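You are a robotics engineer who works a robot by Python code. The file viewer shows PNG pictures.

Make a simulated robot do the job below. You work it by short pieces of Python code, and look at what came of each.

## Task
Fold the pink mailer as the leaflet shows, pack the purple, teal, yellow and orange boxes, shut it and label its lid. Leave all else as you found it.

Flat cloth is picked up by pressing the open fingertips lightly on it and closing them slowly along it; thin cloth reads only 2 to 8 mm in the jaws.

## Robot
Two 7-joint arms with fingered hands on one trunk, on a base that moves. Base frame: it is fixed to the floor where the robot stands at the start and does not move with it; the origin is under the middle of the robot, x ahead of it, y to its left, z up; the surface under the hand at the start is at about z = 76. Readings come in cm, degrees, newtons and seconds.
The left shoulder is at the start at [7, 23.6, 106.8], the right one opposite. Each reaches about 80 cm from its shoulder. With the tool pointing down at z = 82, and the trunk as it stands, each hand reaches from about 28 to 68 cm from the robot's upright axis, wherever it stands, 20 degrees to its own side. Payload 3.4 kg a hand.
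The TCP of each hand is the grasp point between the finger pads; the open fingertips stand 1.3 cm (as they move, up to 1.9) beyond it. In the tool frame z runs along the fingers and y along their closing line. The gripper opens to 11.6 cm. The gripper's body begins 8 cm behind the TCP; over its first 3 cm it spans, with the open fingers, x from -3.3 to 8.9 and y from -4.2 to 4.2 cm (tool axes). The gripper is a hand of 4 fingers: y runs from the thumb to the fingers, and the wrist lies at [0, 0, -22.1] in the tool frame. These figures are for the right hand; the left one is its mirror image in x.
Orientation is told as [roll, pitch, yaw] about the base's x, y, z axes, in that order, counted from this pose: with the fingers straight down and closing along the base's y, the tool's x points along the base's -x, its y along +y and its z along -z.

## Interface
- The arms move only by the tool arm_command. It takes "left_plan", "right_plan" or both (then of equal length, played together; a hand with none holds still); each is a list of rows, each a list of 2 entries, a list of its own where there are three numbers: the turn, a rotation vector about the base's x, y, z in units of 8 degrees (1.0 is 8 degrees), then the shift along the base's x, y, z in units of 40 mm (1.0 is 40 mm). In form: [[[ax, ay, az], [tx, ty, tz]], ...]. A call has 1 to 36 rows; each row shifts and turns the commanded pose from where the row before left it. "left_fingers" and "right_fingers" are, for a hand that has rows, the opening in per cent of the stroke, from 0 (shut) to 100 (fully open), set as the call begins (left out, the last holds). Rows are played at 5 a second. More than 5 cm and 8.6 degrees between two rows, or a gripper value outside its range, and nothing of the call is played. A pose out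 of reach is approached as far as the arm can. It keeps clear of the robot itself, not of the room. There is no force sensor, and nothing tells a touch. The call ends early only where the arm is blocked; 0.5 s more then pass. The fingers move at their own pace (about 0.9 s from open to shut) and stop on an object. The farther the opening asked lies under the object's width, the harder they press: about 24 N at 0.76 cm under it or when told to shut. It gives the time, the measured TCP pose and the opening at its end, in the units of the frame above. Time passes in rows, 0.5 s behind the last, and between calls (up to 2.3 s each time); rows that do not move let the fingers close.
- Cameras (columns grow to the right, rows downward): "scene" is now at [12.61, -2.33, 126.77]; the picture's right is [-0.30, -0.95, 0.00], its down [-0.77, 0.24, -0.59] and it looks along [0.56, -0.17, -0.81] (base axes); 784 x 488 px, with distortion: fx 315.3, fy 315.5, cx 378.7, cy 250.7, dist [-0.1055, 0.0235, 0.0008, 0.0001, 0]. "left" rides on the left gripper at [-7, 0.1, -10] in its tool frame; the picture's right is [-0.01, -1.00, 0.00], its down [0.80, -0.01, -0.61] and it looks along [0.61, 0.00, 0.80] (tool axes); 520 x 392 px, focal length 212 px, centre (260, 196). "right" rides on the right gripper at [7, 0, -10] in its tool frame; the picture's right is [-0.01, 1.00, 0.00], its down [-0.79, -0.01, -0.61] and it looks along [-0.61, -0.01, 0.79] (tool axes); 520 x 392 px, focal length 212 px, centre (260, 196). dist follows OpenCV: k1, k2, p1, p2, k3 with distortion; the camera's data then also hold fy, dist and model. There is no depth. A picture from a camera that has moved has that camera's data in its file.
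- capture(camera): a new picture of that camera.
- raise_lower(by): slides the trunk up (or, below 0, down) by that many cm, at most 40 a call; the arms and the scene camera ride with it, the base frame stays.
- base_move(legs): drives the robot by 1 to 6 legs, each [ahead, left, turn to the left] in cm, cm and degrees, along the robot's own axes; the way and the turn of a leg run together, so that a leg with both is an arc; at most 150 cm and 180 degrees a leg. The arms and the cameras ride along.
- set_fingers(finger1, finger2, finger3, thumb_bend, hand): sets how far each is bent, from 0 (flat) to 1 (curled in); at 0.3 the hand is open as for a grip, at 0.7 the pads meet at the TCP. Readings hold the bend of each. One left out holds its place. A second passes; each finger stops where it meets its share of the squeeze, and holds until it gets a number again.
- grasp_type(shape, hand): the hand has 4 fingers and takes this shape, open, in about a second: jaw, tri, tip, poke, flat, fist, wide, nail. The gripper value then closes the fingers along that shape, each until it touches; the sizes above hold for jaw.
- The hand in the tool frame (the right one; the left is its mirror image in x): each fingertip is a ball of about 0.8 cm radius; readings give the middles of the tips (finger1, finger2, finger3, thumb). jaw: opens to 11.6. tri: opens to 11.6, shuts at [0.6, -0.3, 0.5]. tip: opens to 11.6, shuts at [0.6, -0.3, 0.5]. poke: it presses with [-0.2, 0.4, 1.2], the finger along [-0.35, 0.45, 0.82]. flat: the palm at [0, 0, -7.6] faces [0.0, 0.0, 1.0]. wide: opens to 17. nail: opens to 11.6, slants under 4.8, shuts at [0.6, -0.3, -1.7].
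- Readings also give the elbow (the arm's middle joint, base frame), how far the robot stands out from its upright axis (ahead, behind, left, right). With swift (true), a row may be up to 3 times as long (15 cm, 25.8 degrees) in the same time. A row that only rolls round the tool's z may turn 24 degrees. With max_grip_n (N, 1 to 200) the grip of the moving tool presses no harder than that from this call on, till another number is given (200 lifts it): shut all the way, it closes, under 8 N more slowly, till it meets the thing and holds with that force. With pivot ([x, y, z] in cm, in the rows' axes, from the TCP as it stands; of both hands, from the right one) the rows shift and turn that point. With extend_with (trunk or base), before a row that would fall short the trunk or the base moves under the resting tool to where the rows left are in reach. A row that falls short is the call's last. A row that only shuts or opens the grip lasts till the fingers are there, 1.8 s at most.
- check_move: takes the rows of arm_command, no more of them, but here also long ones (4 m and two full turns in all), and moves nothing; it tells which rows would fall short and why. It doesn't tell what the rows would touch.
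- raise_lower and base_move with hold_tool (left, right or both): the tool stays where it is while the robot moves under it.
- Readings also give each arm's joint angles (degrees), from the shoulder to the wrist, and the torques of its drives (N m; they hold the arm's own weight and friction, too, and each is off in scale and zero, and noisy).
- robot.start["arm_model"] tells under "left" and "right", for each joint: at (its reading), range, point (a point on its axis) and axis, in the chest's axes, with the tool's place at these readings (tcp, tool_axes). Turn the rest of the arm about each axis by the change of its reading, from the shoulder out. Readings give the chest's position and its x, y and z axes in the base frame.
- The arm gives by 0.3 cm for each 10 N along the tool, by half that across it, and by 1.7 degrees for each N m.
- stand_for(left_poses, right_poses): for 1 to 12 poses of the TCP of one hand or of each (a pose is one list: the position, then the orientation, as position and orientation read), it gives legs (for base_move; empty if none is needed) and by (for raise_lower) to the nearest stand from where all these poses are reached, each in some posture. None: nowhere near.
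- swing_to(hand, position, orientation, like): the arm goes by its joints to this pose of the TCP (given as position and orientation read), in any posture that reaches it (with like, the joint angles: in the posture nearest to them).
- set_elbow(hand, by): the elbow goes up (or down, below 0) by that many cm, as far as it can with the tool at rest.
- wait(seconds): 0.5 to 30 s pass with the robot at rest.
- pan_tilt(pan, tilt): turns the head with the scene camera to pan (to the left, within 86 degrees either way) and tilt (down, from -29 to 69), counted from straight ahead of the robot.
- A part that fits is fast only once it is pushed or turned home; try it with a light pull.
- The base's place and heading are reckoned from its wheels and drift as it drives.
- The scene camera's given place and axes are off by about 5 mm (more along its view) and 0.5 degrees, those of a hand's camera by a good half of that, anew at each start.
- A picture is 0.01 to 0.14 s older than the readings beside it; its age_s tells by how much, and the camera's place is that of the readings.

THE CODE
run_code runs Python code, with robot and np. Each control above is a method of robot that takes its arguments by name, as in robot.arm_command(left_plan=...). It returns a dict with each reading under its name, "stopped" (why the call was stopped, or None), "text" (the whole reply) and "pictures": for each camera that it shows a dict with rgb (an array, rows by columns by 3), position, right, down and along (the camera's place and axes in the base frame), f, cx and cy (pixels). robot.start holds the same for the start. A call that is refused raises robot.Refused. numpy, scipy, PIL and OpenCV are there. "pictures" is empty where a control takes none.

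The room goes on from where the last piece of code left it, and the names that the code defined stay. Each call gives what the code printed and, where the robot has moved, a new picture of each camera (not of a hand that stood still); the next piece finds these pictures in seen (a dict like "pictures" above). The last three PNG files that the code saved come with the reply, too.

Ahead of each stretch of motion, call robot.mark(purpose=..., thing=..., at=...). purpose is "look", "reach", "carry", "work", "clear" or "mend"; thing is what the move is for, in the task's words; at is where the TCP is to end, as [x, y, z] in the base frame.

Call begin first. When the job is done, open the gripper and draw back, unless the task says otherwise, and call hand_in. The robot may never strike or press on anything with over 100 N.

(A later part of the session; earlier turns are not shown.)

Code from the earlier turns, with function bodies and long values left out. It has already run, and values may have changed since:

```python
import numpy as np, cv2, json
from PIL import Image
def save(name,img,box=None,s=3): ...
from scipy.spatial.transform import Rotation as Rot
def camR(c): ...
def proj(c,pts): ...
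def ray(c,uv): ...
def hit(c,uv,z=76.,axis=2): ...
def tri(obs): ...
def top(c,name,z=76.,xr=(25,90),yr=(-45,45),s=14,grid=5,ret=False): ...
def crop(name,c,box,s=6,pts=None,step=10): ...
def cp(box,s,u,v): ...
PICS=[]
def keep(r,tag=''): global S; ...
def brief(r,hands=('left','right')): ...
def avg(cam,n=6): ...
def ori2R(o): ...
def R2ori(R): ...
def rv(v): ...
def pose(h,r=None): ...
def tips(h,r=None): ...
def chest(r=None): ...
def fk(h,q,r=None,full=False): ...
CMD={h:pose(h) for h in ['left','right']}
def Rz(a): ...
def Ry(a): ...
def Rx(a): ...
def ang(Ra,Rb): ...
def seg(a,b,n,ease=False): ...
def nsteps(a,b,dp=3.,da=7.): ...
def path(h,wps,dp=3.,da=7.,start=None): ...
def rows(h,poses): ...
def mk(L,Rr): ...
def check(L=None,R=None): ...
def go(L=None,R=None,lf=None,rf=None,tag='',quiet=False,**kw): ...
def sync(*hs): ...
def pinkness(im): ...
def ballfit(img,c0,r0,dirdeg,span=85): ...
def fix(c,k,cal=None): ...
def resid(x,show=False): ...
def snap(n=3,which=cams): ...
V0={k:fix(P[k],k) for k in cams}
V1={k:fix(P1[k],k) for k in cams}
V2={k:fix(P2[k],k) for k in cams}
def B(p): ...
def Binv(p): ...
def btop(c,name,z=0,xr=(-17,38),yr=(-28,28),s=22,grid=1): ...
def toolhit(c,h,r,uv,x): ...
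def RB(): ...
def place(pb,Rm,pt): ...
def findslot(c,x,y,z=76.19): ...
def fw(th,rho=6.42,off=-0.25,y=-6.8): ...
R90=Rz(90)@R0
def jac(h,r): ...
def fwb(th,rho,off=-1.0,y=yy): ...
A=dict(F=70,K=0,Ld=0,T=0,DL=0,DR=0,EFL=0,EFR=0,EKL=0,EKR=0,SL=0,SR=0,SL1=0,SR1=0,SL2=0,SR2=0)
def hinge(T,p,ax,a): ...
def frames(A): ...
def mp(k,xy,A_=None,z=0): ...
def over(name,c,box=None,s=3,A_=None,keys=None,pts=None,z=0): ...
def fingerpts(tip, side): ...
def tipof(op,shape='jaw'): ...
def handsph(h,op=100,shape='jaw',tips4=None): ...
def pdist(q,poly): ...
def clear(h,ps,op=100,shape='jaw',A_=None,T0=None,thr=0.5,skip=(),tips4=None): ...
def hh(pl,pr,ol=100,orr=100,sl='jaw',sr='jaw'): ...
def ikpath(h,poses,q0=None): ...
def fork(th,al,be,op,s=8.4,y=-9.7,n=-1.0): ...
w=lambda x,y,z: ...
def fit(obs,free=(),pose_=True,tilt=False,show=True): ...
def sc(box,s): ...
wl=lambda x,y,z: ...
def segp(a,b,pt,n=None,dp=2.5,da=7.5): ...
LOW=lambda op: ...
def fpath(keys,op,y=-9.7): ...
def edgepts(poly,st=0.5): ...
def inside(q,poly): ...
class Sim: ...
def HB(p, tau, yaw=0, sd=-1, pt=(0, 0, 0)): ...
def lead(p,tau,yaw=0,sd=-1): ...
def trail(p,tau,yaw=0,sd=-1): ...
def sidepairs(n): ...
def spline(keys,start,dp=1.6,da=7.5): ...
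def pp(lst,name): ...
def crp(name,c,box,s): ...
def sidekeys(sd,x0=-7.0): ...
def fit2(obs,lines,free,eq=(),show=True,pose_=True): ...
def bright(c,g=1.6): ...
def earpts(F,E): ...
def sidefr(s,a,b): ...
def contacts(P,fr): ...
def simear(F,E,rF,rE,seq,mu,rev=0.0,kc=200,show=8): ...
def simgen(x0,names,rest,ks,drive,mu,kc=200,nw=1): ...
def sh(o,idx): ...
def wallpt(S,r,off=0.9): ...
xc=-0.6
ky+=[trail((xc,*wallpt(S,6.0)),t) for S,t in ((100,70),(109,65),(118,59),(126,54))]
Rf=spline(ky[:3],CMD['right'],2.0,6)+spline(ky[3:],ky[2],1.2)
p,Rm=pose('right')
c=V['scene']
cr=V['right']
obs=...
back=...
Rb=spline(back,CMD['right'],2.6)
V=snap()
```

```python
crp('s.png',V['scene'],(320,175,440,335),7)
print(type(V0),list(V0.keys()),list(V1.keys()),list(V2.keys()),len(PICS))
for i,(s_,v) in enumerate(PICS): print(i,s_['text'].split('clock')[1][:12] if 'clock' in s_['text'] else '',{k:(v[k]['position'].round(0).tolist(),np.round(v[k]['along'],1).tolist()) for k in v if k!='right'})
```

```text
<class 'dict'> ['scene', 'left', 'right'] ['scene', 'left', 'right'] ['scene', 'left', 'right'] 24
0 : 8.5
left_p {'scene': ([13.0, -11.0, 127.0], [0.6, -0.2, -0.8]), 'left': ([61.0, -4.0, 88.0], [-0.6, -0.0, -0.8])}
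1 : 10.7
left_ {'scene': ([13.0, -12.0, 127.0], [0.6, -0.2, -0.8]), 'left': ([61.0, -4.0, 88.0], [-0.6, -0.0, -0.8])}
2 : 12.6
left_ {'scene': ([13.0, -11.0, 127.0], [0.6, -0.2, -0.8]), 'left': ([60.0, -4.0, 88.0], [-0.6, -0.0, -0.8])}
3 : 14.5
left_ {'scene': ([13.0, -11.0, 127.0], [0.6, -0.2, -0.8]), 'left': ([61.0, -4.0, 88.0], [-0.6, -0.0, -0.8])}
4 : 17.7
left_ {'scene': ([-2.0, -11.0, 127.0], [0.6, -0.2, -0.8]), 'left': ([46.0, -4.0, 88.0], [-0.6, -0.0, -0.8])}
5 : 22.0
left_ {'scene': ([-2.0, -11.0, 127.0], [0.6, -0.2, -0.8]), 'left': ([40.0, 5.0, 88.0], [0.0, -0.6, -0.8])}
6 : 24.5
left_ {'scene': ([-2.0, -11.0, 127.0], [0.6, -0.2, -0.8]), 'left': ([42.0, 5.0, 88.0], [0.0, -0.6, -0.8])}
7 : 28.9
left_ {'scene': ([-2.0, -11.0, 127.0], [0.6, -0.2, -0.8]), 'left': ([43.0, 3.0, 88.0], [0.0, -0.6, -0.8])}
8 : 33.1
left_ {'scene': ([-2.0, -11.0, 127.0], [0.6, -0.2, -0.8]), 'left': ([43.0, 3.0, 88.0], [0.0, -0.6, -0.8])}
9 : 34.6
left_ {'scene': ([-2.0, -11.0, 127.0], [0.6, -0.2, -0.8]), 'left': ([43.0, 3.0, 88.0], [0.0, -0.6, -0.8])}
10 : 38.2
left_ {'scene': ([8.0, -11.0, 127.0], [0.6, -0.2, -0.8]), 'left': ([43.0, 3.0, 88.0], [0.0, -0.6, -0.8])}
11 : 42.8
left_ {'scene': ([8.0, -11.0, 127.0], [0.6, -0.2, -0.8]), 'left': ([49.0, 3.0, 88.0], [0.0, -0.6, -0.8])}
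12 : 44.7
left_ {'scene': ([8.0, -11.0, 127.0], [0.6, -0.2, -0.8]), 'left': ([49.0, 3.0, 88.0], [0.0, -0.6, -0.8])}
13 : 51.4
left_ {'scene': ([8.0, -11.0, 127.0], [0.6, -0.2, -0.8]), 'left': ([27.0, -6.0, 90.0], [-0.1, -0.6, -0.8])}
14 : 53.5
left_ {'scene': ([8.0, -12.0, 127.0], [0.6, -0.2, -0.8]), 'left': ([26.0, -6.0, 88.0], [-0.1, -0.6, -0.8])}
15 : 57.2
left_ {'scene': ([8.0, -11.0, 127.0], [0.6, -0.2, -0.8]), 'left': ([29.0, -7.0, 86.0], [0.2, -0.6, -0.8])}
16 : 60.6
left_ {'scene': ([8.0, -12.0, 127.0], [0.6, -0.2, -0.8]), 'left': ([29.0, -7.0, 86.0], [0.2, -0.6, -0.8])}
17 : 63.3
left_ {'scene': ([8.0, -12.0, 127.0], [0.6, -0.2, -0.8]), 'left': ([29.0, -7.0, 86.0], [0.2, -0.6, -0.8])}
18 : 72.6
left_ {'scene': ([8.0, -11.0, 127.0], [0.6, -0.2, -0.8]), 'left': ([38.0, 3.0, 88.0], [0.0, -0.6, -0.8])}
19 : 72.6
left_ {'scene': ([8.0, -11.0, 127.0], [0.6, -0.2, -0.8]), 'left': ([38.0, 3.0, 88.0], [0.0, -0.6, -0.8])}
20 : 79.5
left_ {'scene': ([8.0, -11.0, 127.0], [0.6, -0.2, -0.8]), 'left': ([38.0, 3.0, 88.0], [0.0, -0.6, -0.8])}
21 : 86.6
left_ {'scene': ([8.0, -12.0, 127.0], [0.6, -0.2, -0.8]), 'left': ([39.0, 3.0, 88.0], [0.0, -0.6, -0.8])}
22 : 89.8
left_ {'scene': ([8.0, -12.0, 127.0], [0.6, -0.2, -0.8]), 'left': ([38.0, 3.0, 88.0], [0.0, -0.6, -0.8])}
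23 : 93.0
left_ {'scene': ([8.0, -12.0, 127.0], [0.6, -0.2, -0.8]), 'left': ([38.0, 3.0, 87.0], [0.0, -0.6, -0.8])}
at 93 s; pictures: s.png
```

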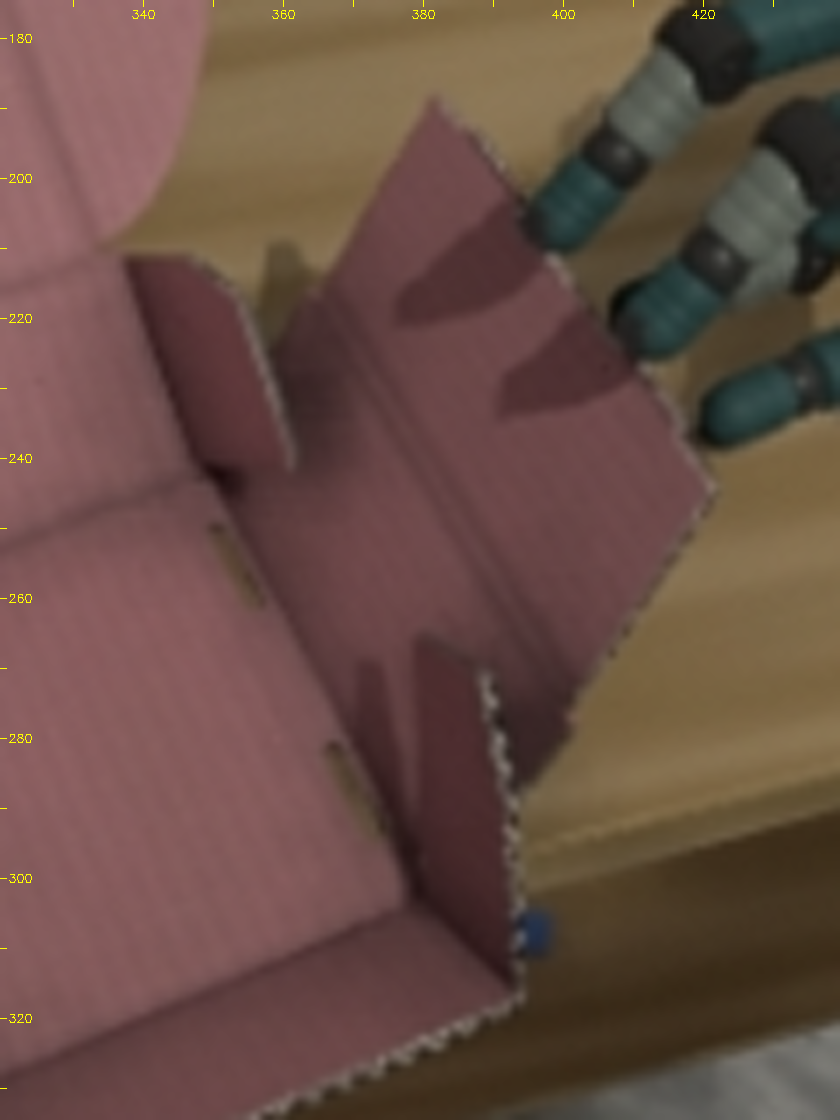

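```python
c=V['scene']; cr=V['right']
obs=[(c,(240.5,298),'base',(4.05,11.2)),(c,(250.5,336),'base',(-4.05,11.2)),(c,(353.3,255.3),'base',(4.05,-11.2)),(c,(370.5,287.3),'base',(-4.05,-11.2)),(c,(165.5,388.5),'SL2',(-7.15,26.1)),
(c,(394,317),'F',(-14.4,-11.55)),(c,(381.8,188.5),'SR2',(7.15,-26.1)),(c,(421.8,244.3),'SR2',(-7.15,-26.1)),(c,(401.5,279),'SR',(-7.8,-18.75)),
(c,(340,145.5),'DR',(26.7,-16.8)),(c,(171,197),'DL',(26.7,16.8)),(c,(337.3,211.3),'K',(14.4,-11.55)),
(c,(379,265),'EFR',(-8.15,-18.55)),(c,(388.5,270.5),'EFR',(-12.8,-18.7)),(c,(361.3,241.5),'EKR',(8.15,-18.55)),(c,(354,217.5),'EKR',(12.8,-18.7)),
(cr,(274,279),'SR2',(7.15,-26.1,-.19)),(cr,(297,93),'SR2',(-7.15,-26.1,-.1)),(cr,(246,248),'K',(14.5,-11.0,-.19))]
fit2(obs[:-1],[],('F','K','Ld','SR','SR1','SR2','EFR','EKR'),eq=[('SR1','SR2',0.3)])
over('r.png',bright(V['right'],1.3),(180,0,380,340),3,keys=['K','Ld','DR','F','T','EFR'])
ims=[]
for v in (V0,V1,V2): print({k:(v[k]['position'].round(0).tolist(),np.round(v[k]['along'],1).tolist()) for k in v})
Image.fromarray(np.vstack([V0['scene']['rgb'],V1['scene']['rgb'],PICS[15][1]['scene']['rgb']])).save('s.png')
Image.fromarray(np.vstack([V0['left']['rgb'],V1['left']['rgb'],V2['left']['rgb']])).save('l.png')
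```

```text
pose [38.78 -6.98  7.8 ] {'F': 41.1, 'K': 46.9, 'Ld': -9.1, 'SR': 57.0, 'SR1': 2.3, 'SR2': 2.4, 'EFR': 74.6, 'EKR': 79.2} res [0.5 0.5 0.5 1.  0.6 0.9 0.7 1.2 0.3 1.3 0.4 0.4 1.  0.5 0.1 0.1 1.3 0.9] []
{'scene': ([13.0, -3.0, 127.0], [0.6, -0.2, -0.8]), 'left': ([63.0, 13.0, 109.0], [-0.6, -0.0, -0.8]), 'right': ([42.0, -28.0, 107.0], [0.6, -0.0, -0.8])}
{'scene': ([13.0, -11.0, 127.0], [0.6, -0.2, -0.8]), 'left': ([63.0, 4.0, 109.0], [-0.6, -0.0, -0.8]), 'right': ([42.0, -37.0, 107.0], [0.6, -0.0, -0.8])}
{'scene': ([13.0, -11.0, 127.0], [0.6, -0.2, -0.8]), 'left': ([60.0, -3.0, 91.0], [-0.6, -0.0, -0.8]), 'right': ([33.0, -21.0, 91.0], [0.2, 0.6, -0.8])}
at 93 s; pictures: r.png, s.png, l.png
```

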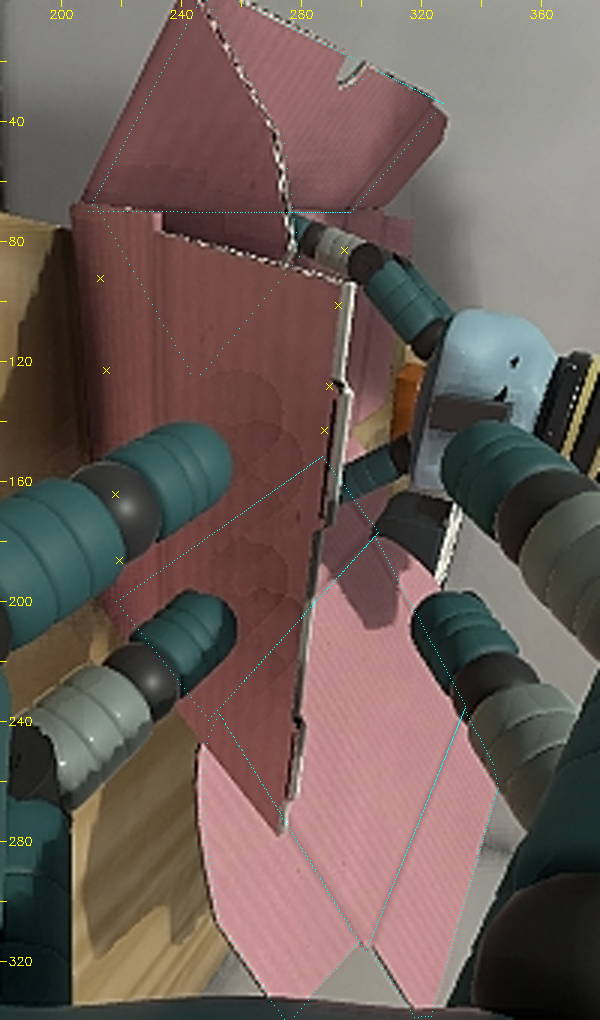

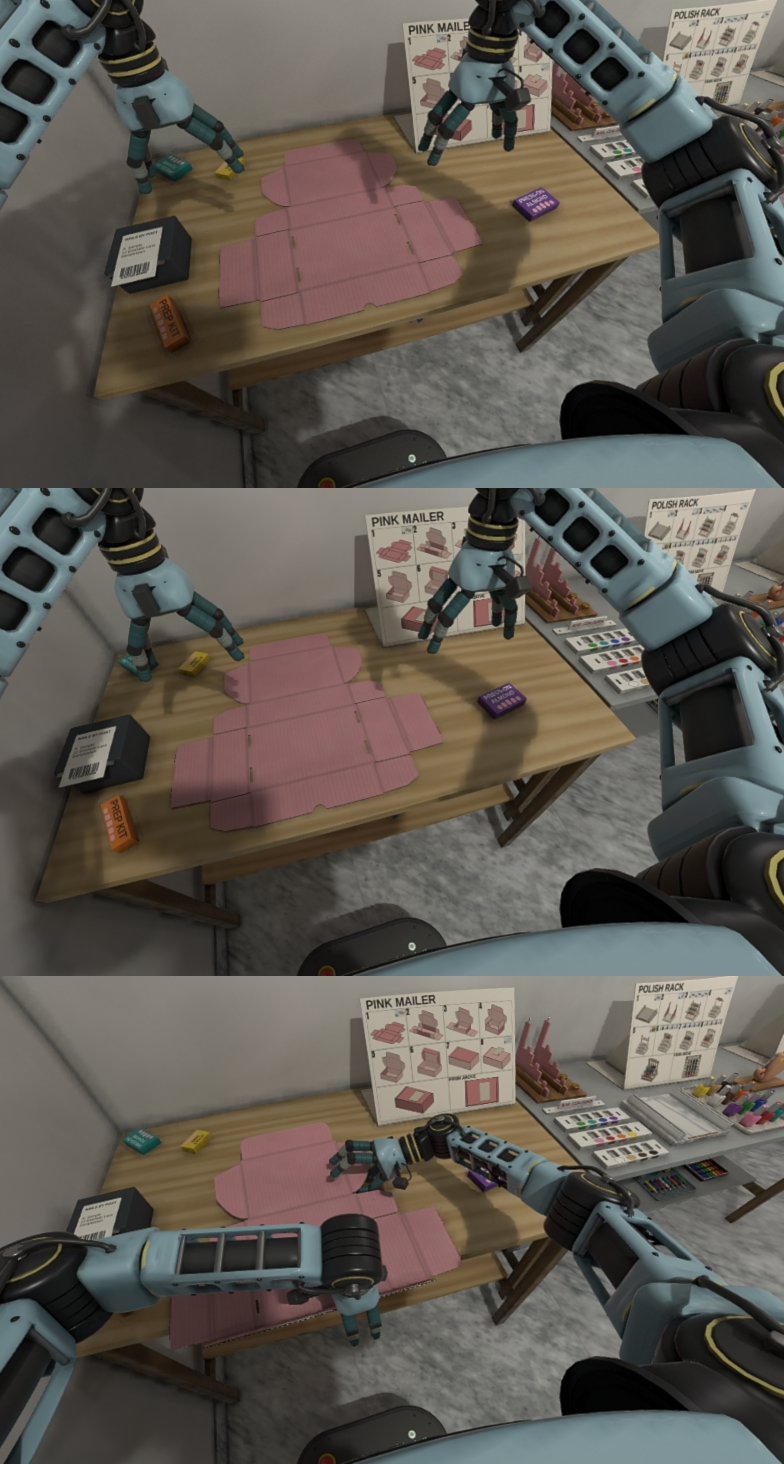

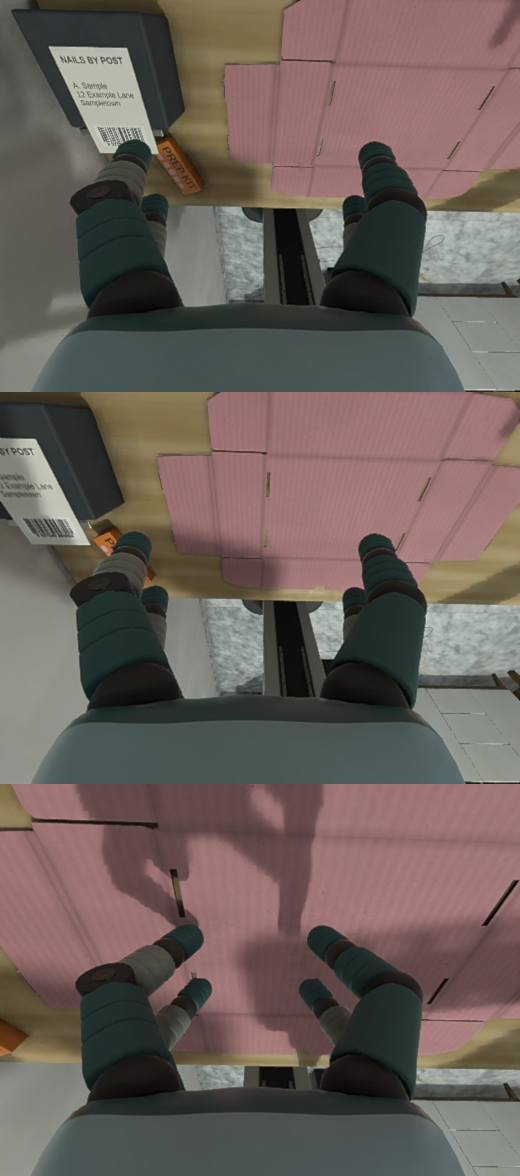

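```python
print(V0['scene']['position'],V1['scene']['position'],PICS[0][1]['scene']['position'],V0['left']['position'])
crp('s.png',bright(V0['scene'],1.5),(95,205,205,360),7)
crp('s2.png',bright(V1['scene'],1.5),(45,215,165,370),7)
crp('l.png',bright(V0['left'],1.3),(0,0,220,200),5)
```

```text
[ 13.12686872  -2.50038497 126.84223076] [ 13.06691971 -11.46012226 126.84230966] [ 12.93681667 -11.47017055 127.13282287] [ 62.5189196   12.6047476  108.97939029]
at 93 s; pictures: s.png, s2.png, l.png
```

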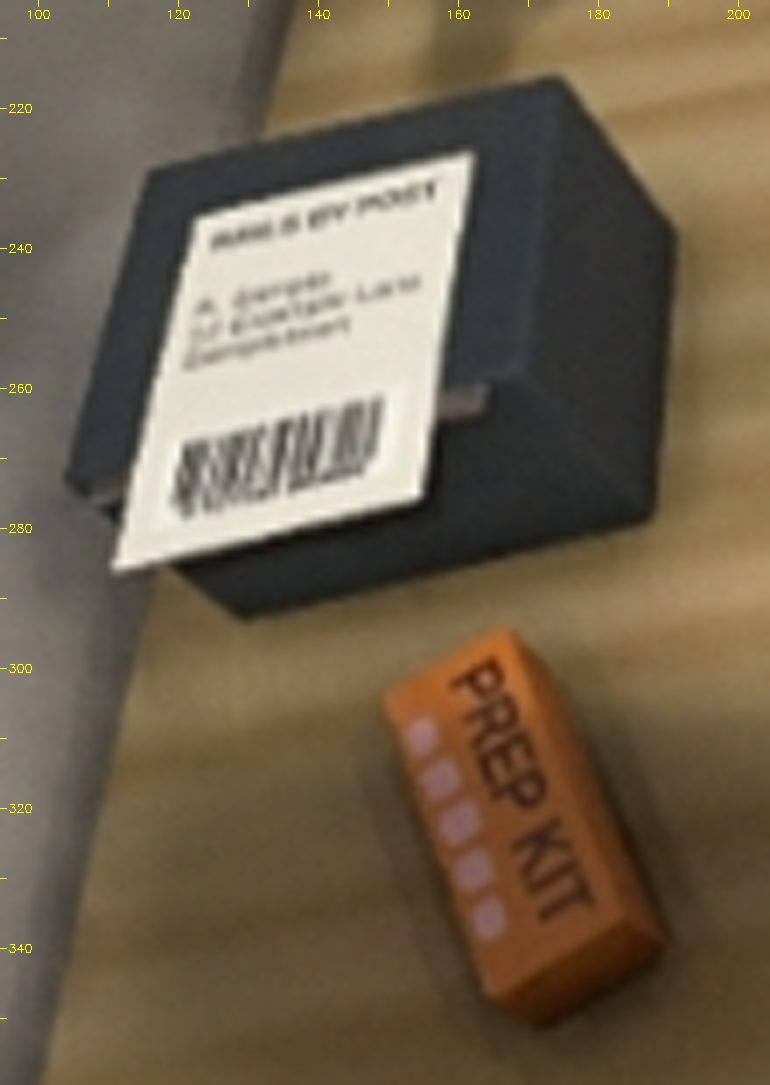

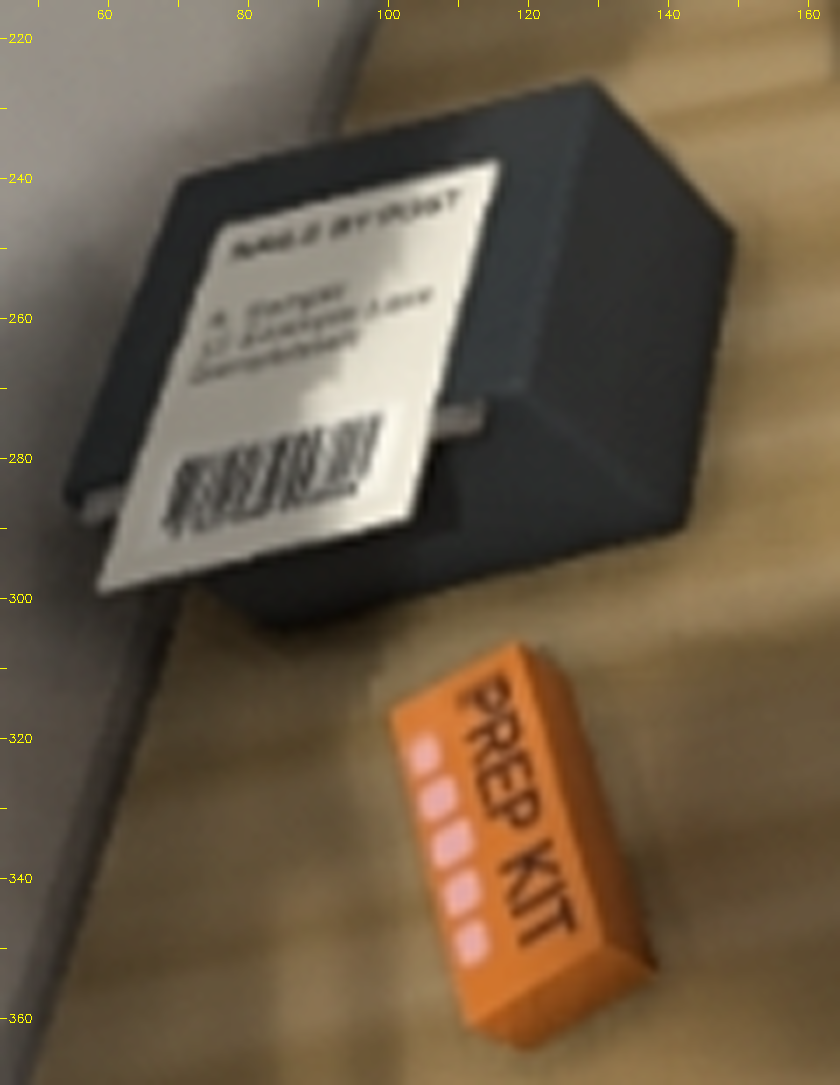

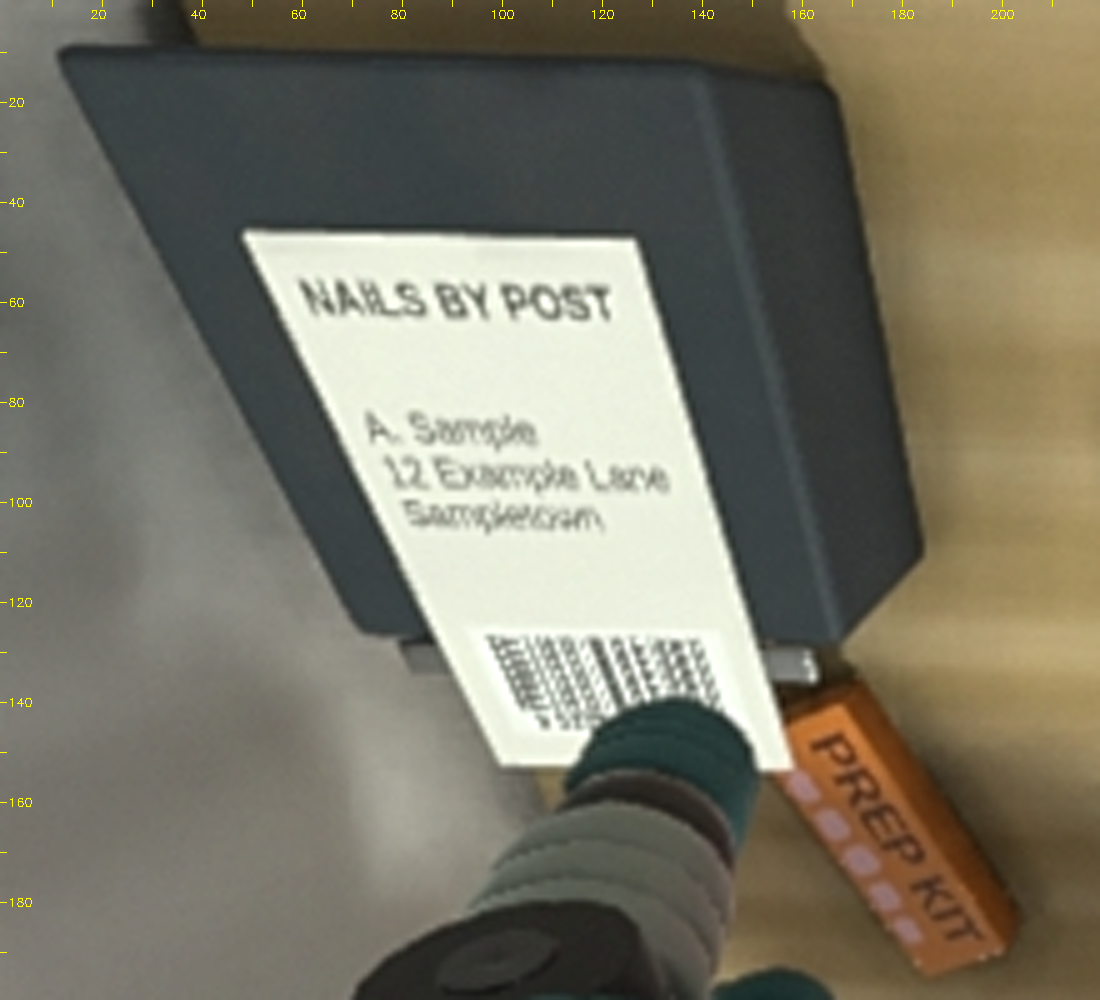

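```python
a,b,l=V0['scene'],V1['scene'],V0['left']
P={'lab_fl':[(a,(122.3,235.5)),(b,(76.3,246.5)),(l,(48,45.5))],'lab_fr':[(a,(162.3,226)),(b,(115.7,237.3)),(l,(126.7,47.3))],
'lab_nl':[(a,(110.3,286.3)),(b,(58.5,299.3)),(l,(99.5,152.5))],'lab_nr':[(a,(155,275.7)),(b,(103.3,288.7)),(l,(158,153.7))],
'd_fl':[(a,(115.7,229)),(b,(70.5,240)),(l,(11,8.5))],'d_fr':[(a,(174,215)),(b,(129,225.7)),(l,(141,12))],'d_nr':[(a,(168.5,259)),(b,(119,270.5)),(l,(166,128.5))],'d_nl':[(a,(103.3,273.7)),(b,(54,286)),(l,(71,126.5))],
'd_nr_b':[(a,(188,279)),(b,(142.5,290.3)),(l,(184.5,110))],'d_fr_b':[(a,(191.5,238)),(b,(149.7,248)),(l,(166.5,17.5))],
'o_fr':[(a,(166.5,294)),(b,(118.5,306)),(l,(167,138.5))],'o_nr':[(a,(182.5,337)),(b,(130.5,350)),(l,(200.5,190.5))],'o_nl':[(a,(163.7,346.7)),(b,(111,360.7)),(l,(185,195))],'o_fl':[(a,(149,303.7)),(b,(99.7,315.7))],'o_nr_b':[(a,(190,340)),(b,(138.7,353)),(l,(204,182))]}
PT={}
for k,v in P.items():
    t=tri(v); PT[k]=np.array(t[0] if isinstance(t,tuple) else t); print(k,np.round(PT[k],2),t[1] if isinstance(t,tuple) else '', 'blank',Binv(PT[k]).round(1))
```

```text
lab_fl [61.36 33.14 83.64] [0.2967392820933966, 0.5736027605405896, 0.3326747823508975] blank [27.8 36.7  7.4]
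lab_fr [61.29 25.54 83.62] [0.21414025049343047, 0.24223718675736344, 0.5398202754990465] blank [26.7 29.2  7.4]
lab_nl [49.95 33.35 83.49] [0.30781081072003047, 0.588556437296599, 0.2066209804341022] blank [16.5 38.4  7.3]
lab_nr [49.86 25.73 83.46] [0.23558326286409312, 0.509723313683406, 0.6647484955824533] blank [15.4 30.9  7.2]
d_fl [64.06 35.23 83.22] [0.16360316226558771, 0.2953485591213417, 0.12723814859831392] blank [30.8 38.4  7. ]
d_fr [63.92 23.56 83.33] [0.3914902707845576, 0.1337520875811745, 1.0367112048385199] blank [29.1 26.8  7.1]
d_nr [53.16 23.84 83.19] [0.3669552796294534, 0.9498677005250826, 1.429669422671] blank [18.4 28.6  7. ]
d_nl [53.31 35.33 83.32] [0.4124596534371757, 1.212892802001863, 0.8725116715984673] blank [20.1 39.9  7.1]
d_nr_b [53.31 23.73 76.03] [0.09161347470214522, 0.12733823845933848, 0.09525652508827422] blank [18.6 28.4 -0.2]
d_fr_b [63.9  23.57 76.08] [0.37351501478288684, 0.16502492099718002, 0.798279121357637] blank [29.  26.8 -0.2]
o_fr [49.63 26.62 77.94] [0.19410181407371685, 0.14197263206733704, 0.1549388250901491] blank [15.3 31.8  1.7]
o_nr [40.04 23.02 78.18] [0.7303726937791016, 0.5150173602512336, 0.2663397244698579] blank [ 5.3 29.6  1.9]
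o_nl [39.04 26.03 78.28] [0.9831415236812857, 0.39773719950723824, 0.6481363655977022] blank [ 4.7 32.7  2. ]
o_fl [48.19 29.49 78.39] [0.06996968789526661, 0.056248518920218] blank [14.3 34.9  2.2]
o_nr_b [40.32 22.9  75.95] [0.4332280573831023, 0.4276955388299494, 0.7387921719325694] blank [ 5.6 29.4 -0.3]
at 93 s; pictures: none, as the robot has not moved
```

```python
OBS={'disp':((58.6,29.45,79.7),(5.5,5.9,3.65),-1),'label':((55.6,29.45,83.5),(5.75,3.85,.1),-1),'orange':((44.2,26.3,77.1),(5.1,1.65,1.1),20.6),
'purple':((50,-51.2,77.1),(2.9,4.4,1.1),12),'wall':((50,53,100),(100,10,100),0)}
def sdbox(w,o):
    q=np.abs((w-np.array(o[0]))@Rz(o[2]))-np.array(o[1]); return np.linalg.norm(np.maximum(q,0),axis=1)+np.minimum(q.max(1),0)
def oclear(h,ps,op=100,tips4=None,arm=None,thr=2.0):
    P_,Rr,N=handsph(h,op,'jaw',tips4); w=ps[0]+P_@ps[1].T
    if arm is not None:
        el,wr=arm; ws=np.array([wr+(el-wr)*u for u in np.linspace(0.15,1,8)]); w=np.r_[w,ws]; Rr=np.r_[Rr,np.linspace(4.5,7,8)]; N=np.r_[N,['fore']*7,['elbow']]
    out=[]
    for k,o in OBS.items():
        d=sdbox(w,o)-Rr
        if d.min()<thr: out.append('%s/%s %.1f'%(k,N[d.argmin()],d.min()))
    return ' '.join(out)
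def opn(t): return (t-0.8)/5.8*100
TH=4.1; yr=-6.0
def hyb(x,z,rho,y=None): return place([x,yr if y is None else y,z],RB()@Ry(rho)@R90,(0,-TH,0.5))
pL,RL=CMD['left']; pad=np.array([-1.9,0,0.5]); RL2=rv(RL[:,1]*np.sign(RL[0,1])*-18)@RL
Lk=(pL+RL@pad-RL2@pad+[0,0,-0.1],RL2)
pr,Rr_=CMD['right']
from scipy.spatial.transform import Slerp
def mixR(a,b,u): return Slerp([0,1],Rot.from_matrix([a,b]))(u).as_matrix()
h1=hyb(-6.9,10.5,-15)
w1=(B([-6.5,-21,14.5]),mixR(Rr_,h1[1],0.25)); w2=(B([-10.5,-15,14.5]),mixR(Rr_,h1[1],0.62))
hk=[hyb(-6.7,4.9,-15),hyb(-3.9,4.2,-10),hyb(-2.1,1.9,1),hyb(-1.7,0.6,8),hyb(-1.7,-0.2,15),hyb(-1.7,-0.45,22)]
R1=spline([w1,w2,h1],CMD['right'],3.5,8)+spline(hk,h1,2.8,7.5)
L1=[CMD['left']]*3+spline([Lk],CMD['left'],2,4)
print(len(R1)); check(L1,R1)
for i,ps in enumerate(R1):
    pl=L1[min(i,len(L1)-1)]; pl=(pl[0]+[0.3,0,1.1],pl[1])
    print(i,Binv(ps[0]).round(1),clear('right',ps,opn(TH),thr=0.8),'|',hh(pl,ps,100,opn(TH)))
A2=dict(A); A2.update(F=91,K=91,EFR=87,EKR=87)
ps=hyb(-1.7,0.8,22); print(clear('right',ps,opn(TH),A_=A2,thr=1.0))
print(clear('left',(Lk[0]+[.3,0,1.1],Lk[1]),100,A_=dict(A,F=91,EFR=87),thr=1.0))
```

```text
24
every row is in reach
left fingertips at the last pose, as now bent (base frame): [[31.4, -2.2, 75.5], [31.2, -5.8, 76.7], [44.7, -5.7, 76.7], [44.7, -2.1, 75.5]]
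right fingertips at the last pose, as now bent (base frame): [[30.5, -16.1, 79.0], [30.0, -12.4, 79.0], [34.7, -11.7, 77.1], [35.3, -15.5, 77.1]]
0 [ -3.3 -21.1  12.2]  | block-f2tip 14.8
1 [ -4.4 -21.   13. ]  | block-f2tip 14.8
2 [ -5.4 -21.   13.7]  | block-f2tip 15.0
3 [ -6.5 -21.   14.5]  | block-f2tip 16.1
4 [ -7.3 -19.8  14.5]  | block-f2tip 16.2
5 [ -8.1 -18.6  14.5] SR2/f3mid_0.2 SR2/f3tip_-0.5 | block-f2tip 16.4
6 [ -8.9 -17.4  14.5] SR2/f3mid^0.3 SR2/f3tip^0.2 | block-f2tip 16.7
7 [ -9.7 -16.2  14.5] SR2/thmid_0.3 SR2/thtip_-0.2 | block-f2tip 17.0
8 [-10.5 -15.   14.5] SR2/thmid^0.5 SR2/thtip^0.3 | block-f3tip 16.2
9 [-10.6 -13.5  13.7]  | block-f3tip 14.5
10 [-10.7 -12.   13. ]  | block-f3tip 12.9
11 [-10.7 -10.5  12.2]  | block-f3tip 11.2
12 [-10.8  -9.   11.4]  | block-f3tip 9.8
13 [-10.9  -7.5  10.7]  | block-f3mid 8.4
14 [-11.   -6.    9.9]  | f2prox-f3tip 6.7
15 [-10.9  -6.    8.1]  | f2prox-f3tip 6.0
16 [-10.9  -6.    6.2]  | f2mid-f3tip 5.6
17 [-10.8  -6.    4.3]  | f2mid-f3tip 5.1
18 [-8. -6.  4.] F/f1mid^-0.8 F/f1tip_-0.2 F/f2mid^-0.8 F/f2tip_-0.2 | f2mid-f3tip 5.3
19 [-7.1 -6.   3.2] F/f1mid_-0.8 F/f1tip_-0.5 F/f2mid_-0.8 F/f2tip_-0.5 | block-f3prox 5.1
20 [-6.2 -6.   2.5] F/f1mid^-0.5 F/f1tip_-0.8 F/f2mid^-0.5 F/f2tip_-0.8 | block-palm 4.4
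21 [-5.7 -6.   1.7] base/f3mid^0.5 base/f3tip^-0.2 base/thmid^0.5 base/thtip^-0.2 F/f1mid^-0.4 F/f1tip_-0.8 F/f2mid^-0.4 F/f2tip_-0.8 table/f3tip -0.0 | block-block 3.2
22 [-5.5 -6.   1.3] base/f3mid^-0.3 base/f3tip_-0.8 base/thmid^-0.3 base/thtip_-0.8 F/f1mid^-0.1 F/f1tip^-0.7 F/f2mid^-0.1 F/f2tip^-0.7 table/f3tip -0.8 | block-block 2.1
23 [-5.3 -6.   1.5] base/f3mid^-0.6 base/f3tip_-0.5 base/thmid^-0.6 base/thtip_-0.5 F/f1mid^0.7 F/f1tip^0.1 F/f2mid^0.7 F/f2tip^0.1 table/f3tip -0.8 | block-block 1.5
base/f3mid^0.6 base/f3tip^-0.0 base/thmid^0.6 base/thtip^-0.0 F/f1mid_0.2 F/f1tip_0.8 F/f2mid_0.2 F/f2tip_0.8 table/f3tip 0.2
base/f1mid^0.3 base/f1tip^-0.5 base/f2tip^0.7 base/f3tip^0.7 base/thmid^0.3 base/thtip^-0.5 F/f1mid^0.7 F/f1tip^0.4 F/f2mid^0.2 F/f2tip^-0.1 K/thmid^0.7 K/thtip^0.1 table/thtip -0.3
at 93 s; pictures: scene
```

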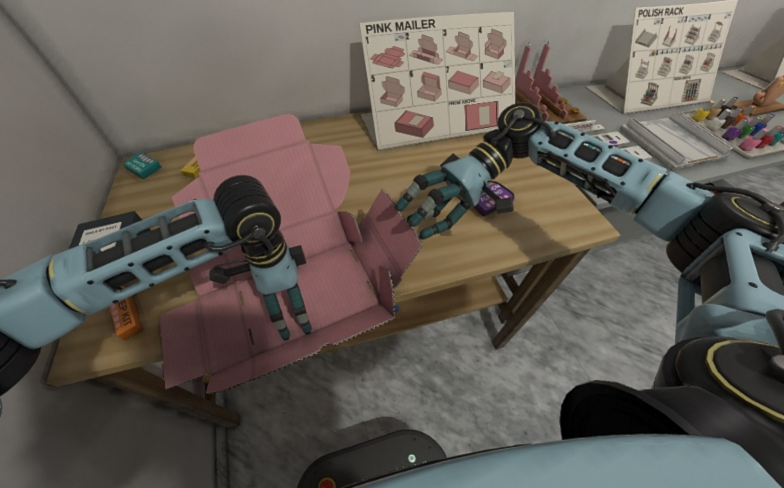

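```python
w1=(B([-8.0,-21.5,16.3]),mixR(Rr_,h1[1],0.28)); w2=(B([-11.5,-15,16.3]),mixR(Rr_,h1[1],0.64))
R1=spline([w1,w2,h1],CMD['right'],3.5,8)+spline(hk[:1],h1,2.8)+spline(hk[1:],hk[0],1.5,5)
print(len(R1))
bad=[clear('right',ps,opn(TH),thr=0.6) for ps in R1[:17]]; print([b for b in bad if b])
assert not any(bad)
robot.mark(purpose='work',thing='front wall of the pink mailer',at=list(map(float,R1[-1][0])))
r=go(L1,R1,lf=92,rf=opn(TH),tag='hybrid')
print(Binv(tips('right')).round(2)); print(Binv(tips('left')).round(2))
A.update(F=90,EFR=87)
V=snap()
over('s.png',V['scene'],(140,90,460,400),3.5)
over('r.png',bright(V['right']),None,2)
over('l.png',bright(V['left']),None,2)
```

```text
28
[]
left p [38.26 -3.61 78.29] ori [1.2, 17.2, 90.6] err [0.24 0.34 1.74] [ 0.8  1.2 -0.1] open 10.31 elb [24.17, 29.78, 99.81] q [70.0, 39.0, -81.1, 106.9, -97.7, 75.4, 65.9]
right p [ 34.54 -13.55  78.87] ori [19.4, 0.0, 97.6] err [0.21 0.09 1.08] [ 0.3 -2.6 -0.2] open 6.24 elb [28.02, -39.62, 100.33] q [74.7, 20.7, -84.2, 89.2, -87.2, 99.6, 61.5]
[[-9.2  -7.82  3.46]
 [-9.19 -4.05  3.57]
 [-1.54 -4.09  1.02]
 [-1.62 -7.85  1.02]]
[[-4.44  5.64  1.03]
 [-6.27  2.28  2.28]
 [ 5.65  0.65  2.02]
 [ 6.1   4.19  0.92]]
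at 99 s; pictures: scene, right, left, s.png, r.png, l.png
```

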